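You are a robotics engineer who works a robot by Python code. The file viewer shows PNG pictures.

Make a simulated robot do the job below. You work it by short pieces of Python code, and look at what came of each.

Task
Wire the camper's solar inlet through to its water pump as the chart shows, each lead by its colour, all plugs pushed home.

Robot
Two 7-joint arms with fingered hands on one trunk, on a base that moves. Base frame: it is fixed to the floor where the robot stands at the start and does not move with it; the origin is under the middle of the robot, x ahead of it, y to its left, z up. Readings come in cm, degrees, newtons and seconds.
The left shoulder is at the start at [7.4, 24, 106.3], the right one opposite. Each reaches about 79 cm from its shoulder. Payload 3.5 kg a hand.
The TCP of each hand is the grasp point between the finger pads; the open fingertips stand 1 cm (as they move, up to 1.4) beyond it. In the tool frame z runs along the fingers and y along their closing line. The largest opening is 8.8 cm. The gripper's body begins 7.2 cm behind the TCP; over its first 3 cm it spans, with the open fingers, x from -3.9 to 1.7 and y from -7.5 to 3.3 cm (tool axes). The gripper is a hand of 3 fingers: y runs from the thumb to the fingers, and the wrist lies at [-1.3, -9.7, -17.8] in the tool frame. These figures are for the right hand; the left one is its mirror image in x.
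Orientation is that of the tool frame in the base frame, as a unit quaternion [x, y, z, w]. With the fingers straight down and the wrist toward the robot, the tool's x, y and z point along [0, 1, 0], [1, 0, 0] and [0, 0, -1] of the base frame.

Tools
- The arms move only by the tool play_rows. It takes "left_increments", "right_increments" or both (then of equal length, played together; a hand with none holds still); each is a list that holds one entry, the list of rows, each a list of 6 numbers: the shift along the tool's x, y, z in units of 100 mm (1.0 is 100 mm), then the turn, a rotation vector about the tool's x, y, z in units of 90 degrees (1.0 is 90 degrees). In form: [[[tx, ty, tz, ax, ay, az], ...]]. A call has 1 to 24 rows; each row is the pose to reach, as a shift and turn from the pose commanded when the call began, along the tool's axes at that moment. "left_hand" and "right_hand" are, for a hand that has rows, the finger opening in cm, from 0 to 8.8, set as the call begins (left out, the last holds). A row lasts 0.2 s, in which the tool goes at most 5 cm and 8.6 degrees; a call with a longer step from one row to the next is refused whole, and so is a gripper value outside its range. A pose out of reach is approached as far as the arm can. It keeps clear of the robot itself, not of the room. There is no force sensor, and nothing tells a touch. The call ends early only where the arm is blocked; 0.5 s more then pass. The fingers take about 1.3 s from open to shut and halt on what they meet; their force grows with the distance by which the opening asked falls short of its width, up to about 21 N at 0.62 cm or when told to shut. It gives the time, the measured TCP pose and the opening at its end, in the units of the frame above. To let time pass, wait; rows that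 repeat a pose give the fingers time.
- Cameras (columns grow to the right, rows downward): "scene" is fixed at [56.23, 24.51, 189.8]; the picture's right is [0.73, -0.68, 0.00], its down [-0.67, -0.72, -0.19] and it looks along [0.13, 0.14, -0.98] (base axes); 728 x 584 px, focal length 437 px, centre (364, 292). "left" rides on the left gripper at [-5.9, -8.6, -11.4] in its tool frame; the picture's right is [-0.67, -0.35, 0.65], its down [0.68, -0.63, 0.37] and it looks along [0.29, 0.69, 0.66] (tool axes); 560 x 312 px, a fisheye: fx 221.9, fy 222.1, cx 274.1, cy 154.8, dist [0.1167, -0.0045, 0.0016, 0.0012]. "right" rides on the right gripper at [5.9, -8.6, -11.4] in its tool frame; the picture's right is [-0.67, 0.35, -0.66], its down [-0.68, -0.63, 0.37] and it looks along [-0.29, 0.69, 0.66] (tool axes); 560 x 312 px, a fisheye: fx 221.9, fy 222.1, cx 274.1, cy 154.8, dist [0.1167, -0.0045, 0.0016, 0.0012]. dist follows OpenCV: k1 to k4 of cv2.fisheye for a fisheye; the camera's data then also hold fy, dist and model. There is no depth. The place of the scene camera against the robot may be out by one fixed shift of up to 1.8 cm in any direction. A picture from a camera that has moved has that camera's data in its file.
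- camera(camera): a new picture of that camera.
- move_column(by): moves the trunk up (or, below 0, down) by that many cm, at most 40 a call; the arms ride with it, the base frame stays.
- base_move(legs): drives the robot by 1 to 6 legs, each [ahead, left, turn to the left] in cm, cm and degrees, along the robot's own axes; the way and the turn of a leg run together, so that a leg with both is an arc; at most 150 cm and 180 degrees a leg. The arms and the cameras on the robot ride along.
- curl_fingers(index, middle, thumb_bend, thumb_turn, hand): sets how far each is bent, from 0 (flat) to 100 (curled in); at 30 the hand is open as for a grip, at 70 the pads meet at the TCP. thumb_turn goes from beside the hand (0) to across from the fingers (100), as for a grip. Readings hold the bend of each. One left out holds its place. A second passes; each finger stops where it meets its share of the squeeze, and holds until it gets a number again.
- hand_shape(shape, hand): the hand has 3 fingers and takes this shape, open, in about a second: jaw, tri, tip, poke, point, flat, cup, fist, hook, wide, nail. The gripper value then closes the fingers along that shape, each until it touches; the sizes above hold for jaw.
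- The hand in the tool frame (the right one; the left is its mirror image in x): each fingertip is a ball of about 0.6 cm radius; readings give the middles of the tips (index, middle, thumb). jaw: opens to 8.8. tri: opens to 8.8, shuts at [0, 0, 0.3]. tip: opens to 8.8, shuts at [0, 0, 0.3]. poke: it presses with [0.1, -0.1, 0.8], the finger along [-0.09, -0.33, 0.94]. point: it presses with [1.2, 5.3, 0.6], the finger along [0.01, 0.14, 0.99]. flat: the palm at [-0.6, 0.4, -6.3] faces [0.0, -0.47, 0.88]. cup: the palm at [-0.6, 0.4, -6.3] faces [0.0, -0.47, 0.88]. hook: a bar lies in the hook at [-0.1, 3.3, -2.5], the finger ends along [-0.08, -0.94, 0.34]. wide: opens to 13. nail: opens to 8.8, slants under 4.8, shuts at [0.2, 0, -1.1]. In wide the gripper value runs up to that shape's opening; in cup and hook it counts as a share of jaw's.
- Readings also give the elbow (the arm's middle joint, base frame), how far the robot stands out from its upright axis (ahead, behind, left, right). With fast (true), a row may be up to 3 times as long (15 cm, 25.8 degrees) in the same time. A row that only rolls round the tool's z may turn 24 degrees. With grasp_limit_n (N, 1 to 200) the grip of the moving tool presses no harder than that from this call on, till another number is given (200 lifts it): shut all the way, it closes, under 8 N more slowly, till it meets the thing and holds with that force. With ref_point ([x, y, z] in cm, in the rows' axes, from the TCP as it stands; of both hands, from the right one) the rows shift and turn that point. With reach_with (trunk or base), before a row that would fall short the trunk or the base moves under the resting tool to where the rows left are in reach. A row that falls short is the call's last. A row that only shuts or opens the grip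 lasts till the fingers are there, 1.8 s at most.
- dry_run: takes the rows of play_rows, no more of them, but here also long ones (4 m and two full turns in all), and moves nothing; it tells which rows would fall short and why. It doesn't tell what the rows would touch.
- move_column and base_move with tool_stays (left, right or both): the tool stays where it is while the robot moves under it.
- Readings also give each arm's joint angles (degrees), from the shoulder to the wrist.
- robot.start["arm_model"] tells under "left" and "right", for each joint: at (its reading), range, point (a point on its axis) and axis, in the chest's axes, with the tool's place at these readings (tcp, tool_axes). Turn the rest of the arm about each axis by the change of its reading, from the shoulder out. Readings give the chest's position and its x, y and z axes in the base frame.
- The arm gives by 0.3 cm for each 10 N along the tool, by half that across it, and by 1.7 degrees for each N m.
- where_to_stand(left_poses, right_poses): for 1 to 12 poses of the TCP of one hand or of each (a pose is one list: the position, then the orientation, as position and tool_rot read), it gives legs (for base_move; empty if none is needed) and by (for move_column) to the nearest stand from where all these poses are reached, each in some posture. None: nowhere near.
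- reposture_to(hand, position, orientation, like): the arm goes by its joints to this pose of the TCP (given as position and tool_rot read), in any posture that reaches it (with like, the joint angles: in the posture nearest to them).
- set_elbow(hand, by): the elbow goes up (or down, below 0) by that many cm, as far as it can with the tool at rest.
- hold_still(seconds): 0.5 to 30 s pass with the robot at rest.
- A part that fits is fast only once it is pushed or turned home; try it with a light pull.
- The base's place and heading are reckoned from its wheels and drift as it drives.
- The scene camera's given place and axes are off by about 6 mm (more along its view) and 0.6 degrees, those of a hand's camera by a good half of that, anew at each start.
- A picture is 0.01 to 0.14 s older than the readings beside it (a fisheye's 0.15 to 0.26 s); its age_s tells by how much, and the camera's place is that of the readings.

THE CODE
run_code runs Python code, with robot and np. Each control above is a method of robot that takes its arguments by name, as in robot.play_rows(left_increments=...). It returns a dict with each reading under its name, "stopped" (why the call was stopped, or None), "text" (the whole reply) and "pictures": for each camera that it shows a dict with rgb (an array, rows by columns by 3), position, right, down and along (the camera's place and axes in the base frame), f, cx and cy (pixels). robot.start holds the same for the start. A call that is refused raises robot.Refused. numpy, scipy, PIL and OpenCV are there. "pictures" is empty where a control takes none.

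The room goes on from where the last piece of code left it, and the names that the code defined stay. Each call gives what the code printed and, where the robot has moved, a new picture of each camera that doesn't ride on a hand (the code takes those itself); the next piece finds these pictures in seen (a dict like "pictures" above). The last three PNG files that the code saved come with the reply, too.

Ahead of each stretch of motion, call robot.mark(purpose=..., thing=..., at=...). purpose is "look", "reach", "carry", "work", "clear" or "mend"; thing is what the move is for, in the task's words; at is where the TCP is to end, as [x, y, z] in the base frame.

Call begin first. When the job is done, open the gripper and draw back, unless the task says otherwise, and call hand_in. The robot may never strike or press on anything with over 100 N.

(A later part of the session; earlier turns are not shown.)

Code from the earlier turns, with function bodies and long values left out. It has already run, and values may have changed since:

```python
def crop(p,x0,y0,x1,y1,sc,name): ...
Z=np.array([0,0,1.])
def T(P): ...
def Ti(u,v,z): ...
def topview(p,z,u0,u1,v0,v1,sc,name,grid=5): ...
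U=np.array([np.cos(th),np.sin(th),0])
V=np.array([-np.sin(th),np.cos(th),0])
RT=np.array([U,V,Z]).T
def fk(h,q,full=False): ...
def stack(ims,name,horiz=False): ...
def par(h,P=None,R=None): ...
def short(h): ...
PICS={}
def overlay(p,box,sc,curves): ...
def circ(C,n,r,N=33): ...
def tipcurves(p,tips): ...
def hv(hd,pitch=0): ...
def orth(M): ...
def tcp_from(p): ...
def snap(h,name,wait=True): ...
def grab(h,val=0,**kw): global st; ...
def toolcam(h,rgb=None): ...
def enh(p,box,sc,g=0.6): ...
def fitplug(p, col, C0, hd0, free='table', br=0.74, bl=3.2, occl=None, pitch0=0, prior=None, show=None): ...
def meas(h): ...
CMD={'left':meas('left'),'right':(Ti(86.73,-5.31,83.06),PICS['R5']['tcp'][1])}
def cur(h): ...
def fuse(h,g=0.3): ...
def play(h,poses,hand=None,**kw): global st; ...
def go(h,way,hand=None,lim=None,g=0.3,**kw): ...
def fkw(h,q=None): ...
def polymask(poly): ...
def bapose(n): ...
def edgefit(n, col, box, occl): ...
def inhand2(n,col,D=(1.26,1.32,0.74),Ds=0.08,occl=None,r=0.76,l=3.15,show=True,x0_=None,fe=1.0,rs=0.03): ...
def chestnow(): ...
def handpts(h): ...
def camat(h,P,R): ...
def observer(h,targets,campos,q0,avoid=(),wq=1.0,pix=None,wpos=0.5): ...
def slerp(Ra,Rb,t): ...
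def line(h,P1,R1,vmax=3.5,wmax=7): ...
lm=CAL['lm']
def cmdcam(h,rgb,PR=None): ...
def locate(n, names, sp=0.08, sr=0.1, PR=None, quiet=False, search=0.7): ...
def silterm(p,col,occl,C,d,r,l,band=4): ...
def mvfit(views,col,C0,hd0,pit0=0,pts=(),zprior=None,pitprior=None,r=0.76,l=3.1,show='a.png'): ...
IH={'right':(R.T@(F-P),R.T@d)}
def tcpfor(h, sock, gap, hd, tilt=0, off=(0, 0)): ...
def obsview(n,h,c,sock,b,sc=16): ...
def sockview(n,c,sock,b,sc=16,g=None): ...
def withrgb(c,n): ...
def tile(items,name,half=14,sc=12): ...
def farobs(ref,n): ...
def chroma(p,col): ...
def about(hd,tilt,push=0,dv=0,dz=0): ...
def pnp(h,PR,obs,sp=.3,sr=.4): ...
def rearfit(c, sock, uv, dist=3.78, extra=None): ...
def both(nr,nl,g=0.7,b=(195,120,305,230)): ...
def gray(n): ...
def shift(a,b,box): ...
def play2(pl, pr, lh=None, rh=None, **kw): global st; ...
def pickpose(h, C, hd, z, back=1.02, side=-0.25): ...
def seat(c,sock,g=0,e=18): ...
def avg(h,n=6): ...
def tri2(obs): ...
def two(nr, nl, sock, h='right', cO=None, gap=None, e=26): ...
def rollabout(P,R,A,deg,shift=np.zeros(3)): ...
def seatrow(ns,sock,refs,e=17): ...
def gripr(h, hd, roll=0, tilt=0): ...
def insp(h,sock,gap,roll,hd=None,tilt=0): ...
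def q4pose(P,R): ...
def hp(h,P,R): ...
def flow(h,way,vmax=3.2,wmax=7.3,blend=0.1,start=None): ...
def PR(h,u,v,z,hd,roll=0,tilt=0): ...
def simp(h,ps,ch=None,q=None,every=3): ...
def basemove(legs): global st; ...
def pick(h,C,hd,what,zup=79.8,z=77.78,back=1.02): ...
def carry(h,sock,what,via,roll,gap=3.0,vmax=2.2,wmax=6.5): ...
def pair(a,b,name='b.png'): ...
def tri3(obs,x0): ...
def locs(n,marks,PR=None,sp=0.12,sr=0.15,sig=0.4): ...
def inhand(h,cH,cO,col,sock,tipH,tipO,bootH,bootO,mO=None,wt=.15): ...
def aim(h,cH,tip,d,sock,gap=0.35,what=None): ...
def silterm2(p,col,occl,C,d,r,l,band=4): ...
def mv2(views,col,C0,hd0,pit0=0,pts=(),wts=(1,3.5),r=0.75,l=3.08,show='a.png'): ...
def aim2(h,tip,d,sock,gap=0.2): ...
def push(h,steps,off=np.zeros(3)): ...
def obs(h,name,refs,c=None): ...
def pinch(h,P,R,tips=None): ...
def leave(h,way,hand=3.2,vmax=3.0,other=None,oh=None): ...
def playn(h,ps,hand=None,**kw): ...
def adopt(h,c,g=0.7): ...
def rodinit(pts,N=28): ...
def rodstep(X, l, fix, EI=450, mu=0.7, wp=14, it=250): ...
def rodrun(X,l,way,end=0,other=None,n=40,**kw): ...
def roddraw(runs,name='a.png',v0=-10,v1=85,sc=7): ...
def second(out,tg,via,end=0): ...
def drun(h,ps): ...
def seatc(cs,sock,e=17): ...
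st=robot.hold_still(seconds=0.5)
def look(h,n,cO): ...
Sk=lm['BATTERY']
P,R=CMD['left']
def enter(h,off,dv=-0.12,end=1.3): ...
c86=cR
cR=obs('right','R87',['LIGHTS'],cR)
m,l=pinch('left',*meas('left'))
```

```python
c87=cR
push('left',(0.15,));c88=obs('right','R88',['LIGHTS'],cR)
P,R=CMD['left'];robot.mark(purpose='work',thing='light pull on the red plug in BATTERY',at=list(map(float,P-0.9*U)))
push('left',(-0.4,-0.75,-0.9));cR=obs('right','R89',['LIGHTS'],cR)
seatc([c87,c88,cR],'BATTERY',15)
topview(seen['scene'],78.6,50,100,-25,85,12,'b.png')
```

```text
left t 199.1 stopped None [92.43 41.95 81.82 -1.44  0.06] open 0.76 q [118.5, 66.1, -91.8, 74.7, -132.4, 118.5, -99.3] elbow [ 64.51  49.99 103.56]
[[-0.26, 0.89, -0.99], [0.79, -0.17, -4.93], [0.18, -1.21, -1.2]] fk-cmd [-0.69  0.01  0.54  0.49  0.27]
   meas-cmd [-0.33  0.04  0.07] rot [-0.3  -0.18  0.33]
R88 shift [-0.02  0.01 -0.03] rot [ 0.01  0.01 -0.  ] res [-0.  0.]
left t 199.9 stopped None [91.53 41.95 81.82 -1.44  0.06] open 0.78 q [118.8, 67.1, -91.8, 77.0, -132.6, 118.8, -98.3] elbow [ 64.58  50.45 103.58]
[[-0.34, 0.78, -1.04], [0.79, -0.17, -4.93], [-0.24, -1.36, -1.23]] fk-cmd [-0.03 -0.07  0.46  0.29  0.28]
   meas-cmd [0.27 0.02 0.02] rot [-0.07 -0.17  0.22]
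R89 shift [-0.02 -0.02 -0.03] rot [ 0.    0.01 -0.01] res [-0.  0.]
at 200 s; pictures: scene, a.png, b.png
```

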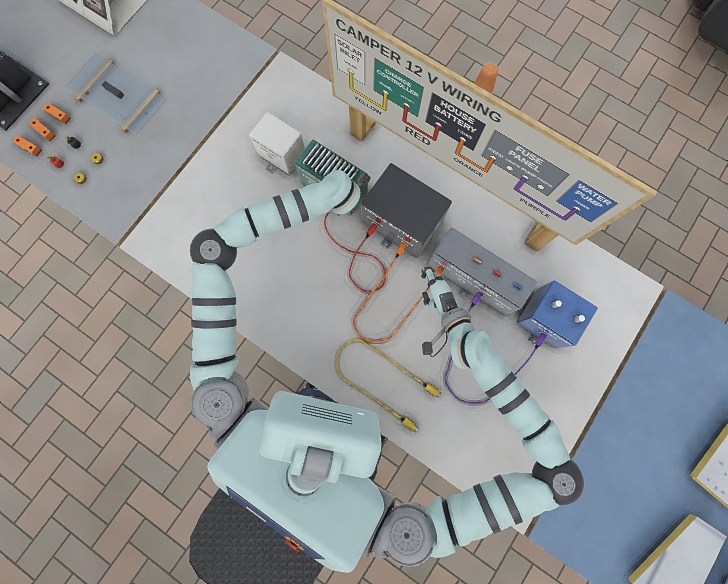

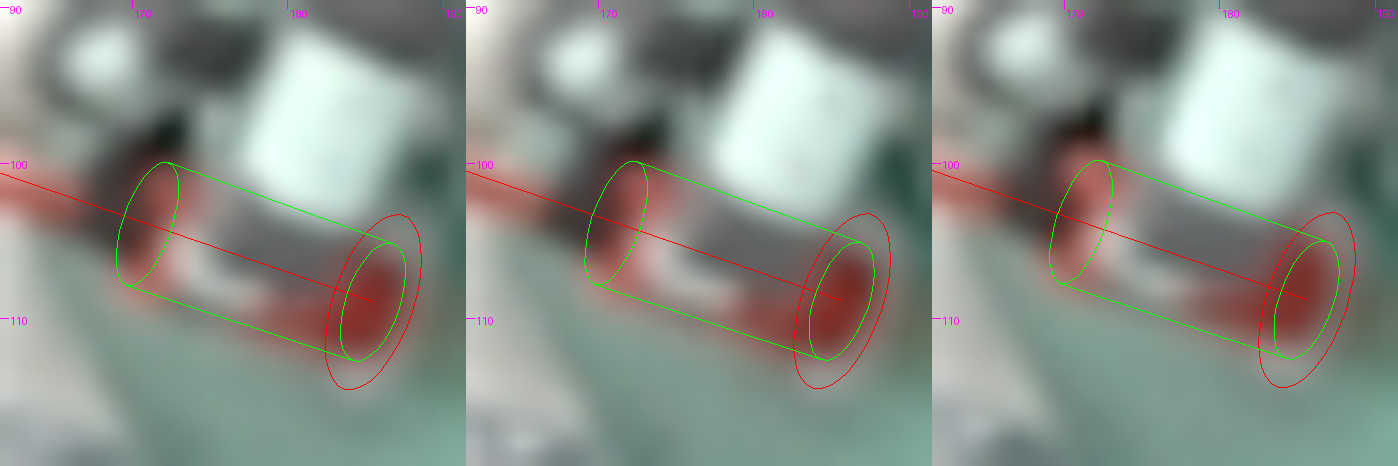

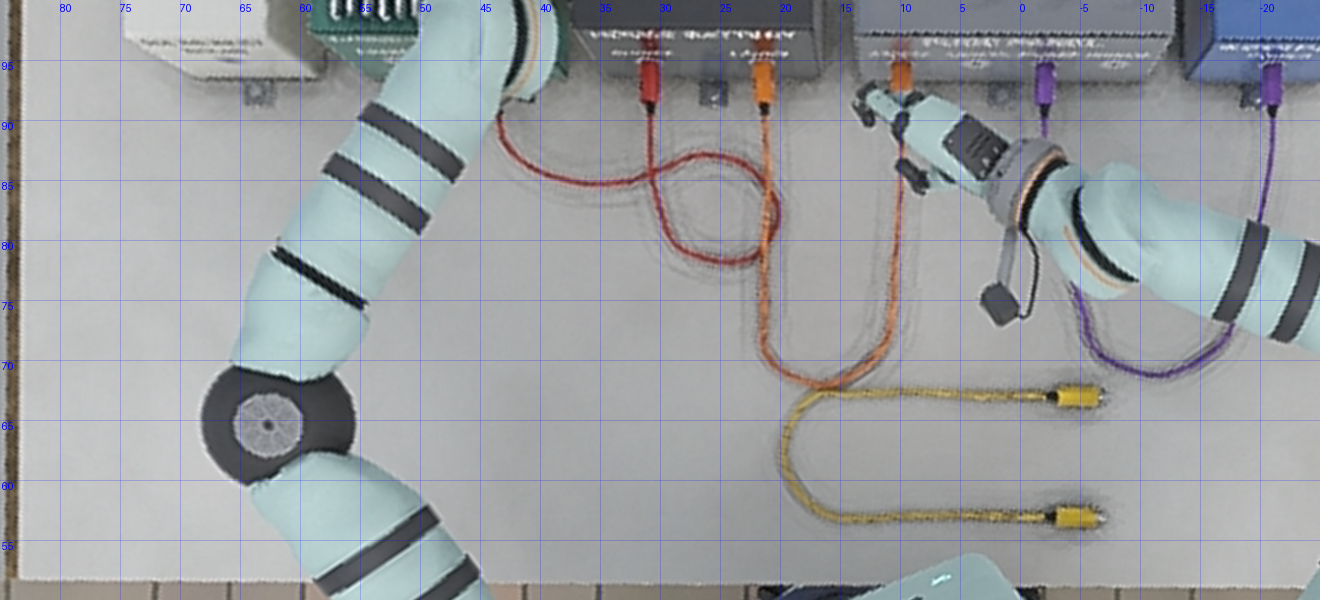

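```python
c=locate('R82',['PANEL','BATTERY','LIGHTS'],PR=cR['tcp'],quiet=True)
b=(150,50,200,115);overlay(enh(c,b,1,1.5),b,12,[(circ(lm[k],U,1.11),(255,0,0)) for k in('SOLAR','PANEL','BATTERY')]).save('b.png')
Xy,ly=rodinit([(67.9,-6.2),(67.9,-3.1),(68.1,6),(68.2,15),(63,19.5),(57.8,15),(57.9,6),(57.9,-3),(57.9,-6)]);print(ly*28)
y0=(67.9,-4.6,79,-90);y1=(67.9,-4.6,82,-90);eS=(92.7,63.6,83,0);eP=(92.7,50.15,83,0)
Y1=rodrun(Xy,ly,[y0,y1,(64,3,85,-70),(65,20,86,-30),(72,45,86,0),(84,62,84,0),eS],end=0,n=70)
Y2=rodrun(Xy,ly,[y0,y1,(62,3,85,-80),(60,25,86,-50),(64,52,86,0),(80,63,84,0),eS],end=0,n=70)
def second(out,tg,via,end=1):
    X=out[-1];a,b=(X[0],X[2]) if end==0 else (X[-1],X[-3]);d=(a-b)/np.linalg.norm(a-b);C=a-1.5*d;hd=np.degrees(np.arctan2(d[1],d[0]));print(C.round(1),round(hd))
    return rodrun(X,ly,[(C[0],C[1],79,hd),(C[0],C[1],82,hd)]+via+[(87,tg[1],83.5,0),tg],end=end,other=True,n=50)
roddraw([Y1,second(Y1,eP,[(76,44,85,-20)]),Y2,second(Y2,eP,[(76,44,85,-20)])])
```

```text
56.94199512844035
[63.9 19.8 -0. ] -113
[61.3 21.6 -0. ] -114
at 200 s; pictures: b.png, a.png
```

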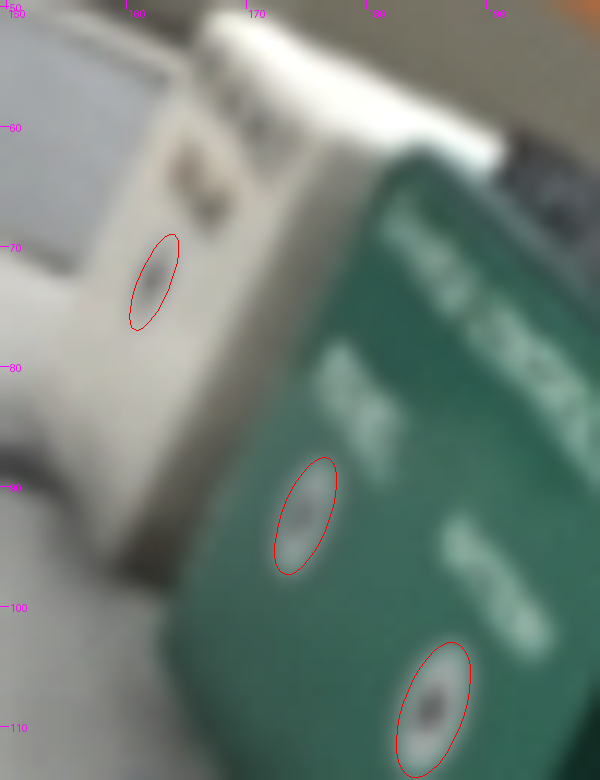

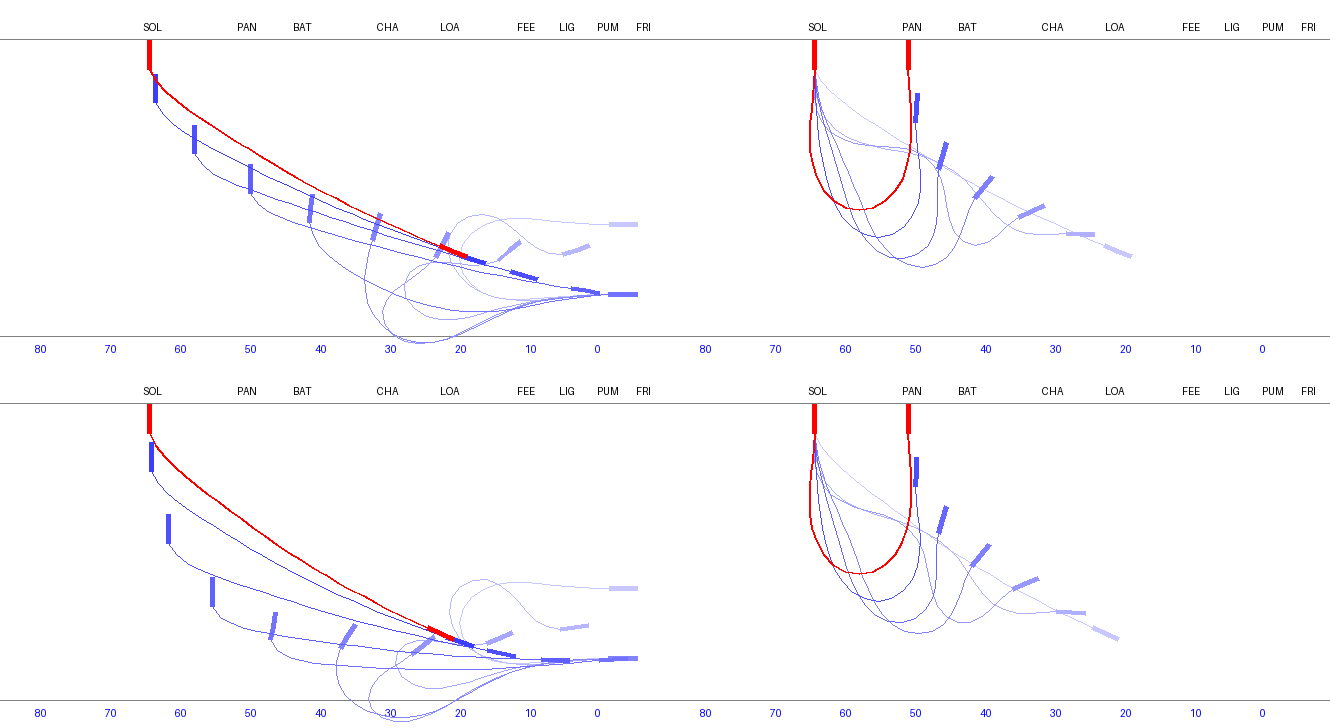

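```python
wy=pickpose('left',(67.9,-4.62),-90.5,82.0,back=1.15)
pl=leave('left',[PR('left',76,36,87,-25,10),PR('left',66,16,86,-65,3),PR('left',66,2,84,-85),PR('left',wy[0],wy[1],wy[2],-90.5)],vmax=3.6)
drun('left',pl+[PR('left',wy[0],wy[1],77.8,-90.5)]);qq=simp('left',pl+[PR('left',wy[0],wy[1],77.8,-90.5)],every=4)
viaY=[PR('left',67,3,84,-75,3),PR('left',68,20,85.5,-40,5),PR('left',74,43,85.5,-8,5),PR('left',82,60,83.5,0,3)]
pc=flow('left',viaY+[insp('left','SOLAR',3,0)],start=PR('left',wy[0],wy[1],79.7,-90.5),vmax=3.0)
qs=simp('left',pc+[insp('left','SOLAR',0,0),insp('left','SOLAR',-1.9,0)],q=qq,every=4)
for C_,hd in(((64,20),-113),((66,21),-118),((62,20),-105)):
    w2=pickpose('left',C_,hd,77.8,back=1.15);print(C_,hd)
    p2=flow('left',[PR('left',80,55,87,-15),PR('left',70,32,86,-75),PR('left',w2[0],w2[1],82,hd),PR('left',w2[0],w2[1],77.8,hd)],start=insp('left','SOLAR',0,0))
    simp('left',p2,q=qs,every=8)
```

```text
left 23 every row is in reach
   0 [91.5 42.  81.8] [ 123.   67. -100.   77. -125.  113.  -95.] e 0.0 minz 80.0 maxu(z<93) 93.6 elbow [ 65.  50. 105.]
   4 [86.6 40.9 86. ] [ 134.   74. -106.   92. -124.  116.  -94.] e 0.0 minz 84.3 maxu(z<93) 88.8 elbow [ 61.  52. 109.]
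   8 [75.2 34.5 86.9] [ 139.   82. -100.  126. -129.  121.  -91.] e 0.0 minz 85.4 maxu(z<93) 77.8 elbow [ 58.  54. 110.]
   12 [69.2 22.5 86.3] [ 141.   63.  -92.  137. -126.  117.  -81.] e 0.0 minz 85.0 maxu(z<93) 73.4 elbow [ 63.  46. 112.]
   16 [66.   9.8 85.1] [ 144.   38.  -88.  131. -128.  112.  -79.] e 0.0 minz 84.0 maxu(z<93) 70.9 elbow [ 66.  34. 113.]
   20 [67.7 -2.3 82.4] [ 145.   19.  -91.  110. -130.  100.  -87.] e 0.0 minz 81.4 maxu(z<93) 72.7 elbow [ 66.  24. 111.]
   22 [68.2 -3.5 77.8] [ 143.   14.  -97.  108. -132.   94.  -82.] e 0.0 minz 76.8 maxu(z<93) 73.2 elbow [ 66.  22. 109.]
   0 [68.  -2.5 80.3] [ 145.   17.  -95.  109. -130.   97.  -83.] e 0.0 minz 79.3 maxu(z<93) 73.0 elbow [ 66.  23. 111.]
   4 [67.3  7.5 84.3] [ 144.   32.  -90.  122. -125.  112.  -76.] e 0.0 minz 83.1 maxu(z<93) 72.0 elbow [ 66.  31. 113.]
   8 [68.1 19.1 85.3] [ 143.   52.  -93.  132. -122.  120.  -68.] e 0.0 minz 84.1 maxu(z<93) 71.7 elbow [ 65.  41. 113.]
   12 [70.7 30.5 85.5] [ 142.   73. -102.  135. -127.  124.  -74.] e 0.0 minz 84.2 maxu(z<93) 73.0 elbow [ 60.  51. 112.]
   16 [73.9 41.8 85.4] [ 141.   89. -108.  127. -137.  128.  -87.] e 0.0 minz 84.1 maxu(z<93) 75.9 elbow [ 55.  57. 109.]
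   20 [78.5 52.5 84.4] [ 135.   95. -110.  111. -143.  123.  -99.] e 0.0 minz 83.2 maxu(z<93) 80.5 elbow [ 52.  59. 107.]
   24 [84.8 61.8 82.7] [ 127.   89. -111.   86. -138.  108. -105.] e 0.0 minz 81.6 maxu(z<93) 86.9 elbow [ 56.  58. 106.]
   28 [92.5 63.8 81.9] [ 121.   73. -111.   56. -129.   99. -113.] e 0.0 minz 80.9 maxu(z<93) 99.8 elbow [ 63.  53. 104.]
(64, 20) -113
   0 [89.7 63.1 82.3] [ 124.   80. -112.   70. -133.  101. -109.] e 0.0 minz 81.3 maxu(z<93) 96.8 elbow [ 60.  55. 105.]
   8 [76.1 46.1 86.6] [ 131.  101.  -98.  130. -146.  116. -114.] e 0.0 minz 85.6 maxu(z<93) 79.2 elbow [ 50.  60. 106.]
   16 [67.4 26.6 84. ] [  82.   64.  -29.  144. -164.  145. -157.] e 3.3 minz 83.0 maxu(z<93) 72.4 elbow [63. 54. 92.]
   21 [64.7 21.  77.8] [  77.   54.  -40.  144. -164.  128. -158.] e 4.6 minz 76.8 maxu(z<93) 69.3 elbow [64. 51. 86.]
(66, 21) -118
   0 [89.7 63.1 82.3] [ 124.   80. -112.   69. -133.  101. -109.] e 0.0 minz 81.3 maxu(z<93) 96.8 elbow [ 60.  55. 105.]
   8 [76.3 46.4 86.6] [ 132.  101.  -98.  130. -146.  116. -114.] e 0.0 minz 85.6 maxu(z<93) 79.3 elbow [ 50.  60. 106.]
   16 [68.7 28.  84.4] [  78.   68.  -25.  144. -162.  141. -157.] e 2.5 minz 83.4 maxu(z<93) 73.7 elbow [61. 56. 92.]
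   22 [66.8 21.9 77.8] [  66.   54.  -30.  144. -164.  124. -169.] e 3.1 minz 76.8 maxu(z<93) 71.5 elbow [61. 52. 83.]
(62, 20) -105
   0 [89.7 63.1 82.3] [ 124.   80. -112.   70. -133.  101. -109.] e 0.0 minz 81.3 maxu(z<93) 96.8 elbow [ 60.  55. 105.]
   8 [76.1 46.  86.6] [ 131.  101.  -98.  130. -146.  116. -114.] e 0.0 minz 85.6 maxu(z<93) 79.2 elbow [ 50.  60. 106.]
   16 [65.5 25.4 83.6] [  88.   62.  -35.  144. -164.  149. -154.] e 4.4 minz 82.6 maxu(z<93) 70.5 elbow [64. 52. 93.]
   20 [62.5 21.  77.8] [  90.   53.  -53.  144. -164.  135. -143.] e 6.1 minz 76.8 maxu(z<93) 67.4 elbow [67. 48. 91.]
at 200 s; pictures: scene
```

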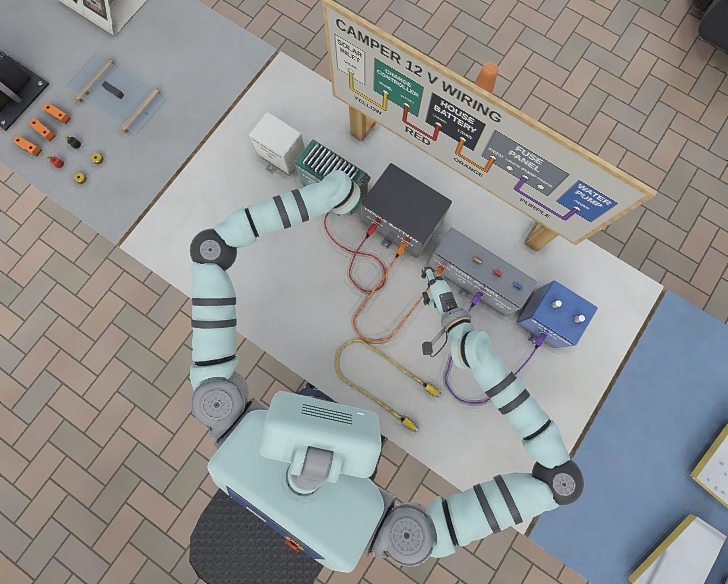

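```python
ch=chestnow();ch20=(ch[0]+20*V,ch[1])
viaY=[PR('left',66,3,84,-75,3),PR('left',66,17,86,-45,5),PR('left',72,31,86.5,-15,10)]
pc=flow('left',viaY+[PR('left',80,43.6,86,0,15)],start=PR('left',wy[0],wy[1],79.7,-90.5),vmax=3.0)
qs=simp('left',pc,q=qq,every=6)
qs=simp('left',flow('left',[insp('left','SOLAR',3,15),insp('left','SOLAR',-1.9,15)],start=PR('left',80,63.6,86,0,15)),q=qs,ch=ch20)
for C_,hd in(((64,20),-113),((66,22),-118)):
    w2=pickpose('left',C_,hd,77.8,back=1.15);print(C_,hd)
    p2=flow('left',[PR('left',80,58,87,-15),PR('left',68,42,86,-65),PR('left',w2[0],w2[1]+3,83,hd),PR('left',w2[0],w2[1],77.8,hd)],start=insp('left','SOLAR',0,15))
    simp('left',p2,q=qs,ch=ch20,every=5)
# clearance from the right hand, which stays as it is
cp,cRm=ch;ps_=fk('right',st['right_joint angles'],True)[2]@cRm.T+cp
RP=np.vstack([hp('right',*CMD['right']),[ps_[3]+(ps_[5]-ps_[3])*k for k in np.linspace(0,1,8)]])
for nm,ps in(('reach',pl),('carry',pc)):
    print(nm,np.round([np.linalg.norm(np.array(hp('left',*p))[:,None]-RP[None],axis=2).min() for p in ps]))
```

```text
0 [67.9 -2.5 80.3] [ 145.   17.  -95.  109. -130.   97.  -83.] e 0.0 minz 79.3 maxu(z<93) 72.9 elbow [ 66.  23. 111.]
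   6 [66.1 12.5 85.3] [ 144.   40.  -89.  128. -122.  118.  -70.] e 0.0 minz 84.1 maxu(z<93) 70.4 elbow [ 66.  35. 113.]
   12 [71.  28.5 86.4] [ 141.   71.  -98.  131. -122.  124.  -71.] e 0.0 minz 84.9 maxu(z<93) 73.2 elbow [ 61.  50. 112.]
   18 [79.4 42.6 86. ] [ 135.   86. -103.  110. -127.  122.  -88.] e 0.0 minz 84.3 maxu(z<93) 81.4 elbow [ 56.  56. 108.]
   19 [80.  43.6 86. ] [ 134.   87. -104.  108. -127.  122.  -89.] e 0.0 minz 84.2 maxu(z<93) 82.0 elbow [ 56.  57. 108.]
   0 [80.9 63.6 85.5] [ 133.   85. -104.  106. -127.  121.  -89.] e 0.0 minz 83.7 maxu(z<93) 82.9 elbow [ 57.  76. 108.]
   3 [87.1 63.5 82.3] [ 128.   75. -105.   91. -124.  112.  -90.] e 0.0 minz 80.5 maxu(z<93) 89.1 elbow [ 61.  73. 107.]
   6 [92.5 63.5 81.9] [ 126.   66. -106.   73. -121.  109.  -97.] e 0.0 minz 80.1 maxu(z<93) 94.5 elbow [ 65.  69. 106.]
(64, 20) -113
   0 [89.6 63.  82.3] [ 128.   70. -106.   84. -123.  110.  -93.] e 0.0 minz 80.6 maxu(z<93) 91.6 elbow [ 63.  71. 107.]
   5 [78.5 55.9 86.7] [ 144.   74. -110.  120. -135.  123.  -88.] e 0.0 minz 85.7 maxu(z<93) 80.4 elbow [ 60.  71. 112.]
   10 [70.2 44.8 86.2] [ 144.   66.  -97.  141. -132.  116.  -85.] e 0.1 minz 85.2 maxu(z<93) 74.3 elbow [ 62.  68. 113.]
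   15 [66.2 32.3 84.4] [ 142.   47.  -90.  140. -134.  102.  -88.] e 0.1 minz 83.4 maxu(z<93) 71.2 elbow [ 66.  59. 113.]
   20 [64.7 21.6 78.8] [ 142.   28.  -97.  129. -139.   84.  -87.] e 0.0 minz 77.8 maxu(z<93) 69.3 elbow [ 67.  49. 111.]
   21 [64.7 21.  77.8] [ 143.   26.  -99.  127. -140.   82.  -84.] e 0.0 minz 76.8 maxu(z<93) 69.3 elbow [ 67.  48. 111.]
(66, 22) -118
   0 [89.6 63.  82.3] [ 128.   70. -106.   84. -123.  110.  -93.] e 0.0 minz 80.6 maxu(z<93) 91.6 elbow [ 63.  71. 107.]
   5 [78.7 56.  86.7] [ 144.   74. -110.  120. -135.  123.  -88.] e 0.0 minz 85.7 maxu(z<93) 80.5 elbow [ 60.  71. 112.]
   10 [70.4 45.2 86.2] [ 144.   66.  -97.  140. -132.  117.  -85.] e 0.1 minz 85.2 maxu(z<93) 74.5 elbow [ 62.  68. 113.]
   15 [67.4 34.6 84.6] [ 141.   53.  -91.  142. -134.  102.  -90.] e 0.1 minz 83.6 maxu(z<93) 72.4 elbow [ 65.  61. 113.]
   20 [66.8 24.8 80.7] [ 139.   39.  -95.  133. -139.   80.  -96.] e 0.0 minz 79.7 maxu(z<93) 71.5 elbow [ 68.  55. 111.]
   22 [66.8 22.9 77.8] [ 140.   32. -101.  129. -141.   76.  -90.] e 0.0 minz 76.8 maxu(z<93) 71.5 elbow [ 68.  51. 111.]
reach [22. 22. 22. 23. 21. 18. 17. 17. 16. 14. 11. 10.  9.  9. 10.  8.  5.  3.  5.  4.  5.  5.]
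carry [ 6.  5.  5.  3.  4.  6.  8.  7.  7.  7.  7.  9. 12. 14. 16. 17. 19. 21. 23. 24.]
at 200 s; pictures: none, as the robot has not moved
```

```python
pl=leave('left',[PR('left',76,36,87,-25,10),PR('left',65,16,85,-65,3),PR('left',65.5,2,83,-85),PR('left',wy[0],wy[1],wy[2],-90.5)],vmax=3.6)
viaY=[PR('left',65.5,3,83.3,-75,3),PR('left',65.5,17,85.5,-45,5),PR('left',72,32,86.5,-15,10)]
pc=flow('left',viaY+[PR('left',80,43.6,86,0,15)],start=PR('left',wy[0],wy[1],79.7,-90.5),vmax=3.0)
w2=pickpose('left',(65,21),-115,77.8,back=1.15)
p3=flow('left',[PR('left',64,30,84,-85),PR('left',70,44,85,-35,8),insp('left','PANEL',3,15),insp('left','PANEL',-1.9,15)],start=PR('left',w2[0],w2[1],80,-115))
av=[]
for P_,R_ in pl[10::2]+pc[:12:2]: av+=[(p+20*V,7.5) for p in hp('left',P_,R_)]
for P_,R_ in p3[::3]+p3[-1:]: av+=[(p,7.5) for p in hp('left',P_,R_)]
res=[]
for cp_ in [(78,24,96),(80,26,97)]:
    print(cp_);res.append(observer('right',[lm['PANEL'],lm['PANEL']-8*U,lm['SOLAR'],lm['SOLAR']-8*U],Ti(*cp_),st['right_joint angles'],av,wq=1.5,zmin=86.5,ch=ch20))
print(par('right'),(RT.T@CMD['right'][1]).T.round(2))
```

```text
(78, 24, 96)
cost 1.9
q [  94.   62.  -56.  109. -119.   29. -137.] tcp [87.32 31.24 92.09] cam [76.26 22.81 98.48] uv [[196.0, 177.0], [146.0, 177.0], [167.0, 144.0], [126.0, 141.0]] minz 89.7 maxu 91.5 elbow [ 65.88 -11.1   94.57] wrist [79.4  13.87 98.99] 
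  axes [[-0.68, 0.57, 0.46], [0.72, 0.44, 0.53], [0.1, 0.7, -0.71]]
(80, 26, 97)
cost 3.5
q [ 103.   63.  -65.  107. -117.   29. -137.] tcp [87.48 31.97 92.03] cam [76.48 24.01 99.09] uv [[199.0, 168.0], [147.0, 167.0], [171.0, 131.0], [130.0, 126.0]] minz 89.7 maxu 91.7 elbow [ 66.46 -10.19  97.87] wrist [ 79.7   15.18 100.37] 
  axes [[-0.69, 0.6, 0.41], [0.72, 0.49, 0.5], [0.1, 0.63, -0.77]]
[ 86.7   11.74  89.01 140.9   14.73] [[-0.75  0.61  0.25]
 [ 0.64  0.57  0.52]
 [ 0.17  0.55 -0.82]]
at 200 s; pictures: none, as the robot has not moved
```

```python
def soft(ps):
    # a short last step, so that the picture after the move is not early
    (P0,R0),(P1,R1)=ps[-2],ps[-1];return ps[:-1]+[(P0+0.85*(P1-P0),slerp(R0,R1,.85)),ps[-1]]
P,R=CMD['right'];pr=[CMD['right']]*3+flow('right',[(P+1.3*U+3.5*Z,R)],vmax=1.0)
pl=soft(pl);print(len(pl))
RP2=RP+1.3*U+3.5*Z
for nm,ps in(('reach',pl),('carry',pc)):
    print(nm,np.round([np.linalg.norm(np.array(hp('left',*p))[:,None]-RP2[None],axis=2).min() for p in ps]))
robot.mark(purpose='reach',thing='far plug of the yellow lead',at=list(map(float,Ti(*wy[:3]))))
play2(pl,pr,lh=2.9);fuse('left',0.6);fuse('right',0.6)
snap('left','L78');snap('right','R90');PICS['R90']['rgb']=avg('right',4).astype(np.uint8);pair('L78','R90')
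cR=locate('R90',['PANEL','SOLAR','LIGHTS'][::2],PR=CMD['right'],sp=.12,sr=.2)
stack([seat(cR,'BATTERY',e=14),seat(cR,'CHARGE',e=14)],'a.png',True)
cL=cmdcam('left',PICS['L78']['rgb'])
r=fitplug(cL,'yellow',Ti(67.9,-4.6,79),-90.5,br=.76,bl=3.1,show='c.png');print(r)
```

```text
23
reach [21. 21. 21. 22. 20. 17. 16. 16. 16. 14. 12. 11. 10. 10. 12. 11.  8.  7.  8.  8.  8.  8.  8.]
carry [10.  9.  9.  7.  7.  9.  9.  8.  7.  8.  8. 10. 12. 15. 16. 17. 18. 20. 22. 23.]
left t 206.4 stopped None [ 68.16  -3.47  82.   -90.5   -0.  ] open 2.98 q [136.6, 17.8, -84.4, 108.0, -141.7, 111.1, -96.4] elbow [ 67.75  24.29 107.55]
right t 206.4 stopped None [ 88.    11.74  92.51 140.9   14.73] open 3.23 q [119.3, 65.5, -83.9, 107.3, -117.6, 21.0, -130.9] elbow [ 65.4  -29.45 103.93]
   meas-cmd [0.39 0.04 0.07] rot [ 0.03 -0.12 -0.16]
   meas-cmd [-0.03  0.01  0.02] rot [ 0.08  0.02 -0.1 ]
R90 shift [ 0.31 -0.2   0.52] rot [-0.56 -0.27  0.51] res [-0.06  0.01  0.07 -0.02]
(array([67.94, -4.5 , 79.  ]), np.float64(-90.45046159634502), np.float64(0.7695096314277896), np.float64(3.0287328924276524))
at 206 s; pictures: scene, b.png, a.png, c.png
```

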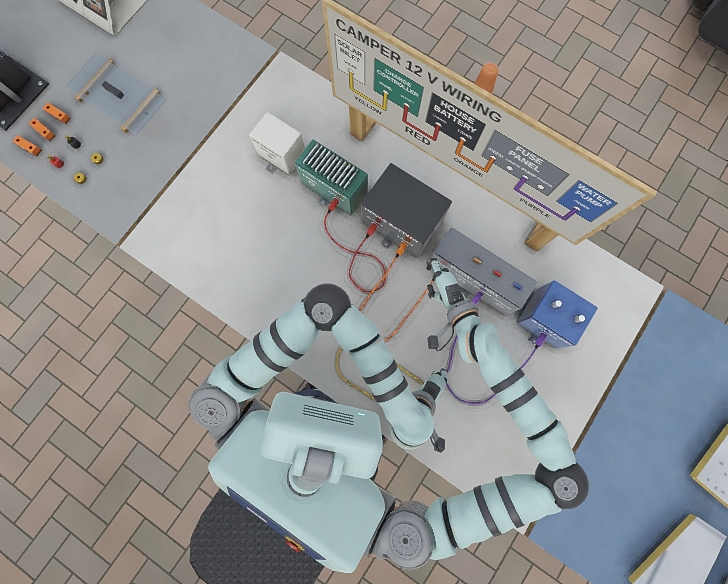

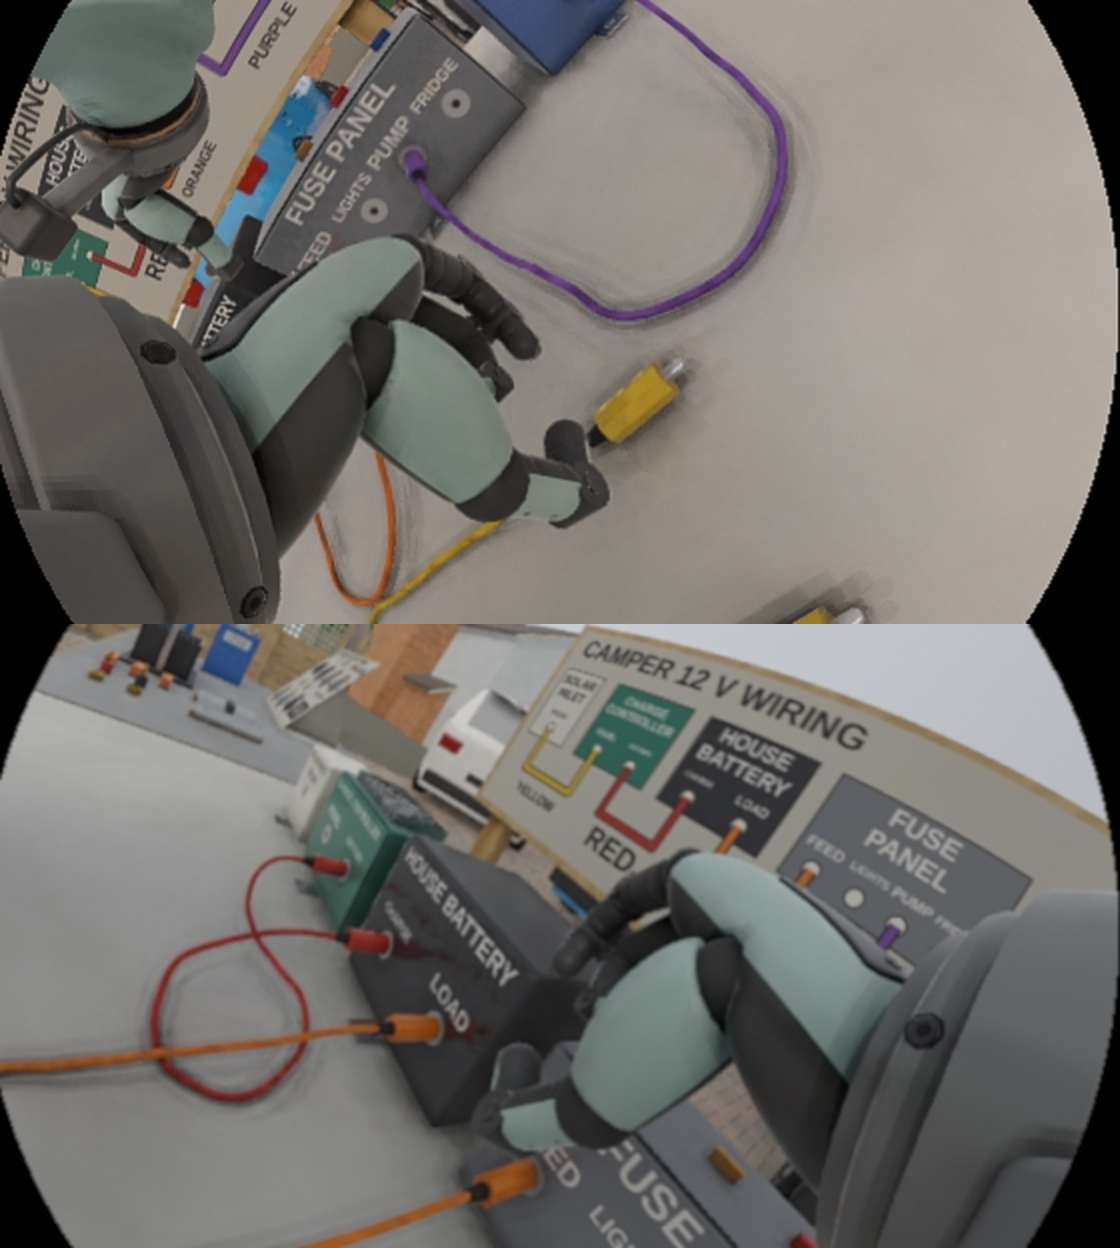

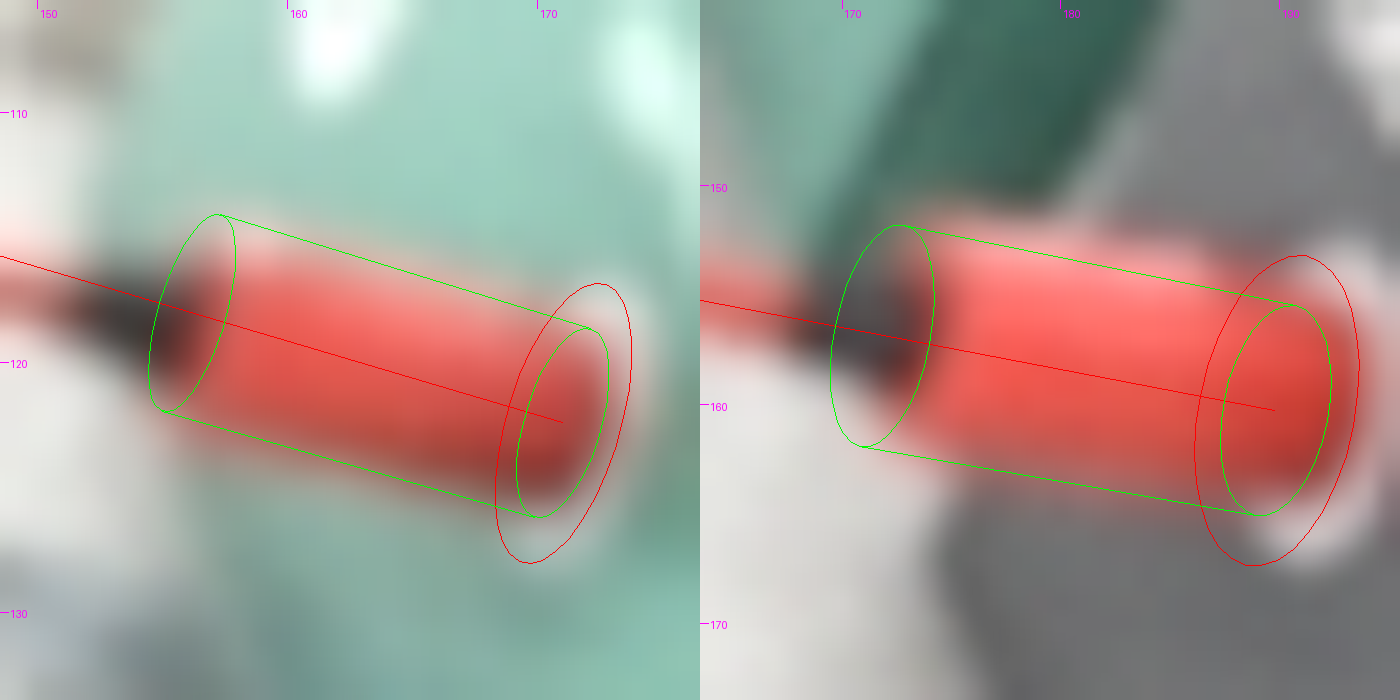

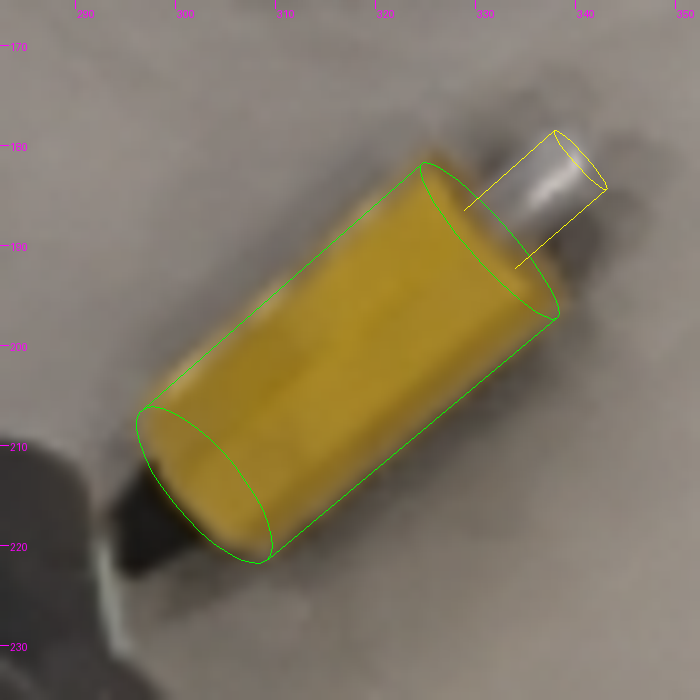

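```python
pick('left',(67.96,-4.52),-90.5,'far plug of the yellow lead',z=77.74,back=1.1)
snap('left','L79')
crop(PICS['L79'],220,110,380,250,5,'a.png')
P,R=CMD['left'];pc=flow('left',viaY+[PR('left',80,43.6,86,0,15)],start=(P+1.9*Z,R),vmax=2.8)
drun('left',pc)
```

```text
meas-cmd [ 0.09 -0.09  0.08] rot [-0.   -0.1  -0.04]
left t 209.5 stopped None [ 68.22  -3.42  77.74 -90.5   -0.  ] open 0.91 q [132.9, 14.8, -88.5, 108.2, -145.4, 108.8, -91.7] elbow [ 68.07  23.15 104.77]
[[-0.34, 0.92, -1.14], [0.71, -0.28, -4.54], [-0.18, -1.44, -1.2]]
left 21 every row is in reach
at 210 s; pictures: scene, a.png
```

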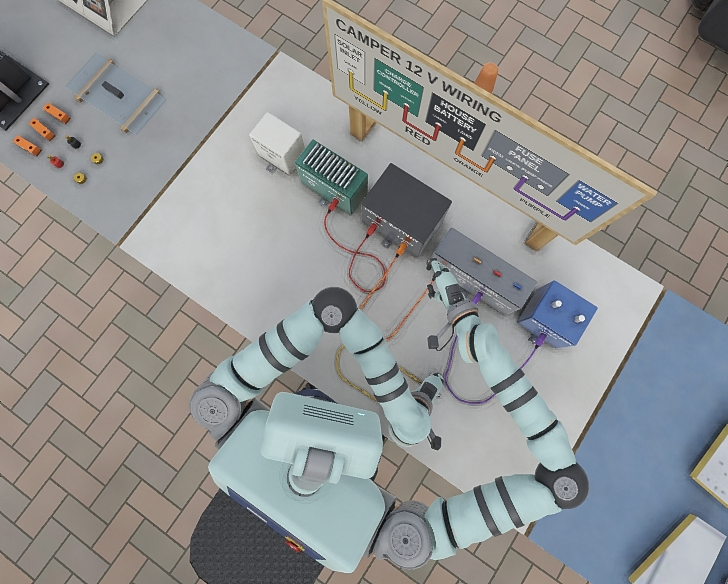

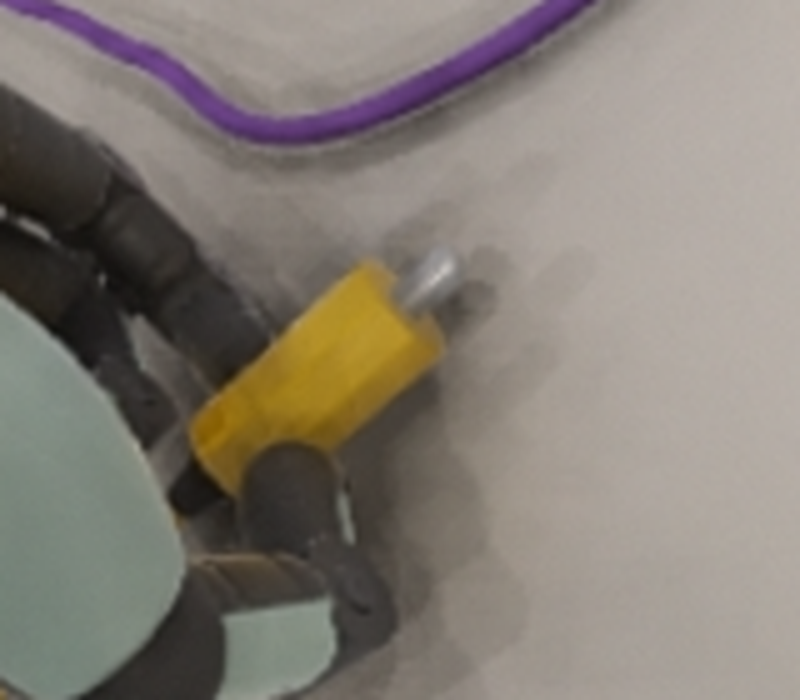

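```python
IH['left']=(np.array([-2.55,-0.36,-1.12]),np.array([-1,-0.06,0.03]))
robot.mark(purpose='carry',thing='yellow plug to SOLAR of the solar inlet',at=list(map(float,insp('left','SOLAR',3,15)[0])))
P,R=CMD['left'];play('left',[(P+k*Z,R) for k in(0.4,1.1,1.9)])
playn('left',pc,0,grasp_limit_n=200);fuse('left',0.3);print(st['left_fingertips'])
snap('left','L80');crop(PICS['L80'],0,0,560,312,2,'a.png')
```

```text
left t 215.9 stopped None [80.  43.6 86.  -0.   0. ] open 0.79 q [129.9, 87.7, -96.1, 109.2, -131.3, 127.5, -91.0] elbow [ 56.05  56.87 106.92]
   meas-cmd [-0.32 -0.33 -0.04] rot [ 0.08  0.23 -0.18]
[[-0.37, 0.86, -1.03], [0.78, -0.19, -4.97], [-0.38, -1.27, -1.15]]
at 216 s; pictures: scene, a.png
```

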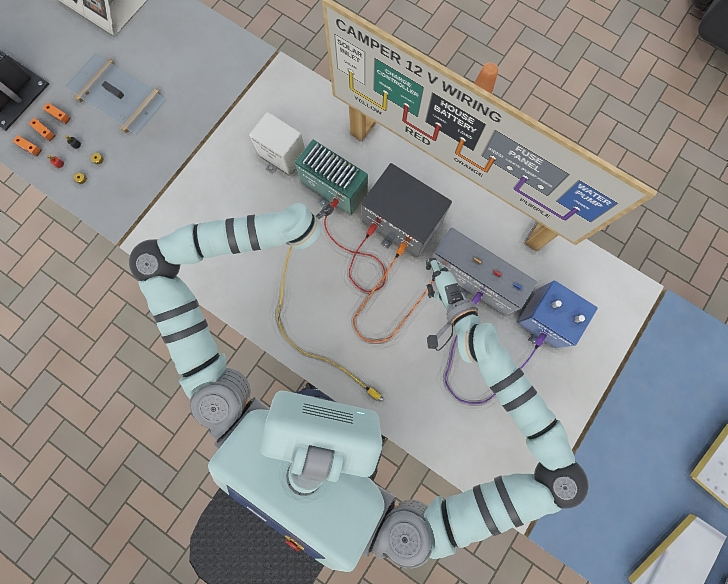

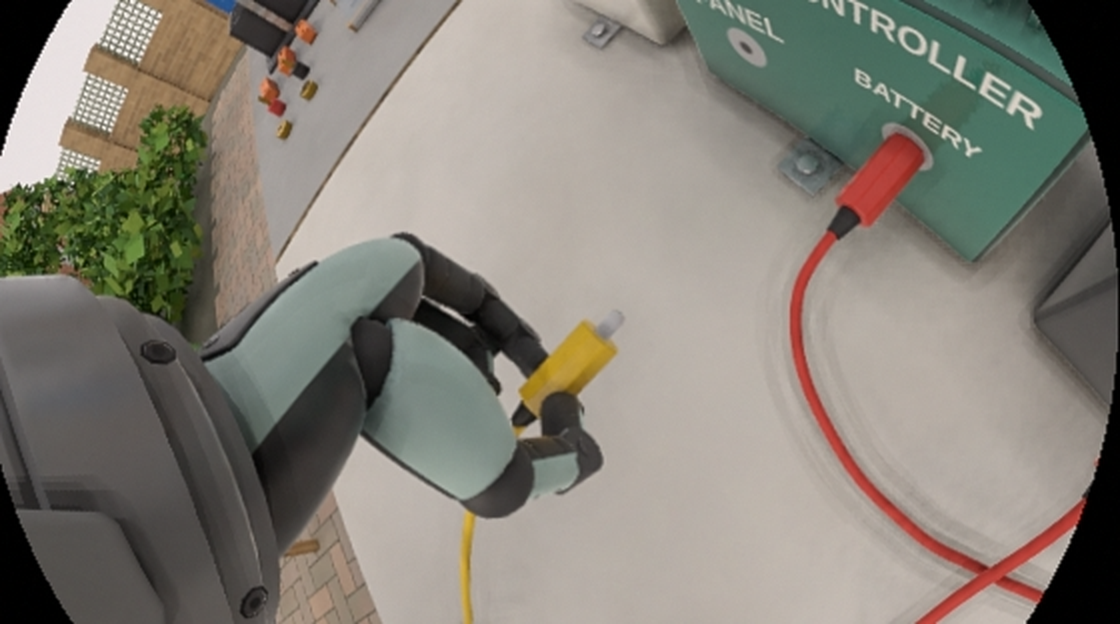

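```python
basemove([[0,20,0]])
fuse('left',0.7);fuse('right',0.7);short('left');short('right');print(st['left_fingertips'])
snap('left','L81');snap('right','R91');PICS['R91']['rgb']=avg('right',4).astype(np.uint8);pair('L81','R91')
topview(seen['scene'],78.6,50,100,-5,85,14,'a.png')
```

```text
None [23.  15.5 13.7] [18.19 34.24 13.8 ] [25.53 29.18  0.  ]
   meas-cmd [ 0.24 -0.04  0.11] rot [ 0.04  0.13 -0.48]
   meas-cmd [ 0.27  0.28 -0.04] rot [-0.16  0.01 -0.37]
left t 217.6 stopped None [79.61 62.91 86.06 -0.29 -0.16] open 0.79 q [129.9, 87.6, -96.1, 109.2, -131.3, 127.6, -91.0] elbow [ 55.84  76.96 107.2 ]
right t 217.6 stopped None [ 87.77  31.4   92.49 140.66  14.71] open 3.23 q [119.5, 65.8, -84.0, 107.5, -117.3, 21.0, -131.1] elbow [ 65.13  -9.85 103.88]
[[-0.37, 0.86, -1.03], [0.78, -0.19, -4.97], [-0.27, -1.28, -1.19]]
at 218 s; pictures: scene, b.png, a.png
```

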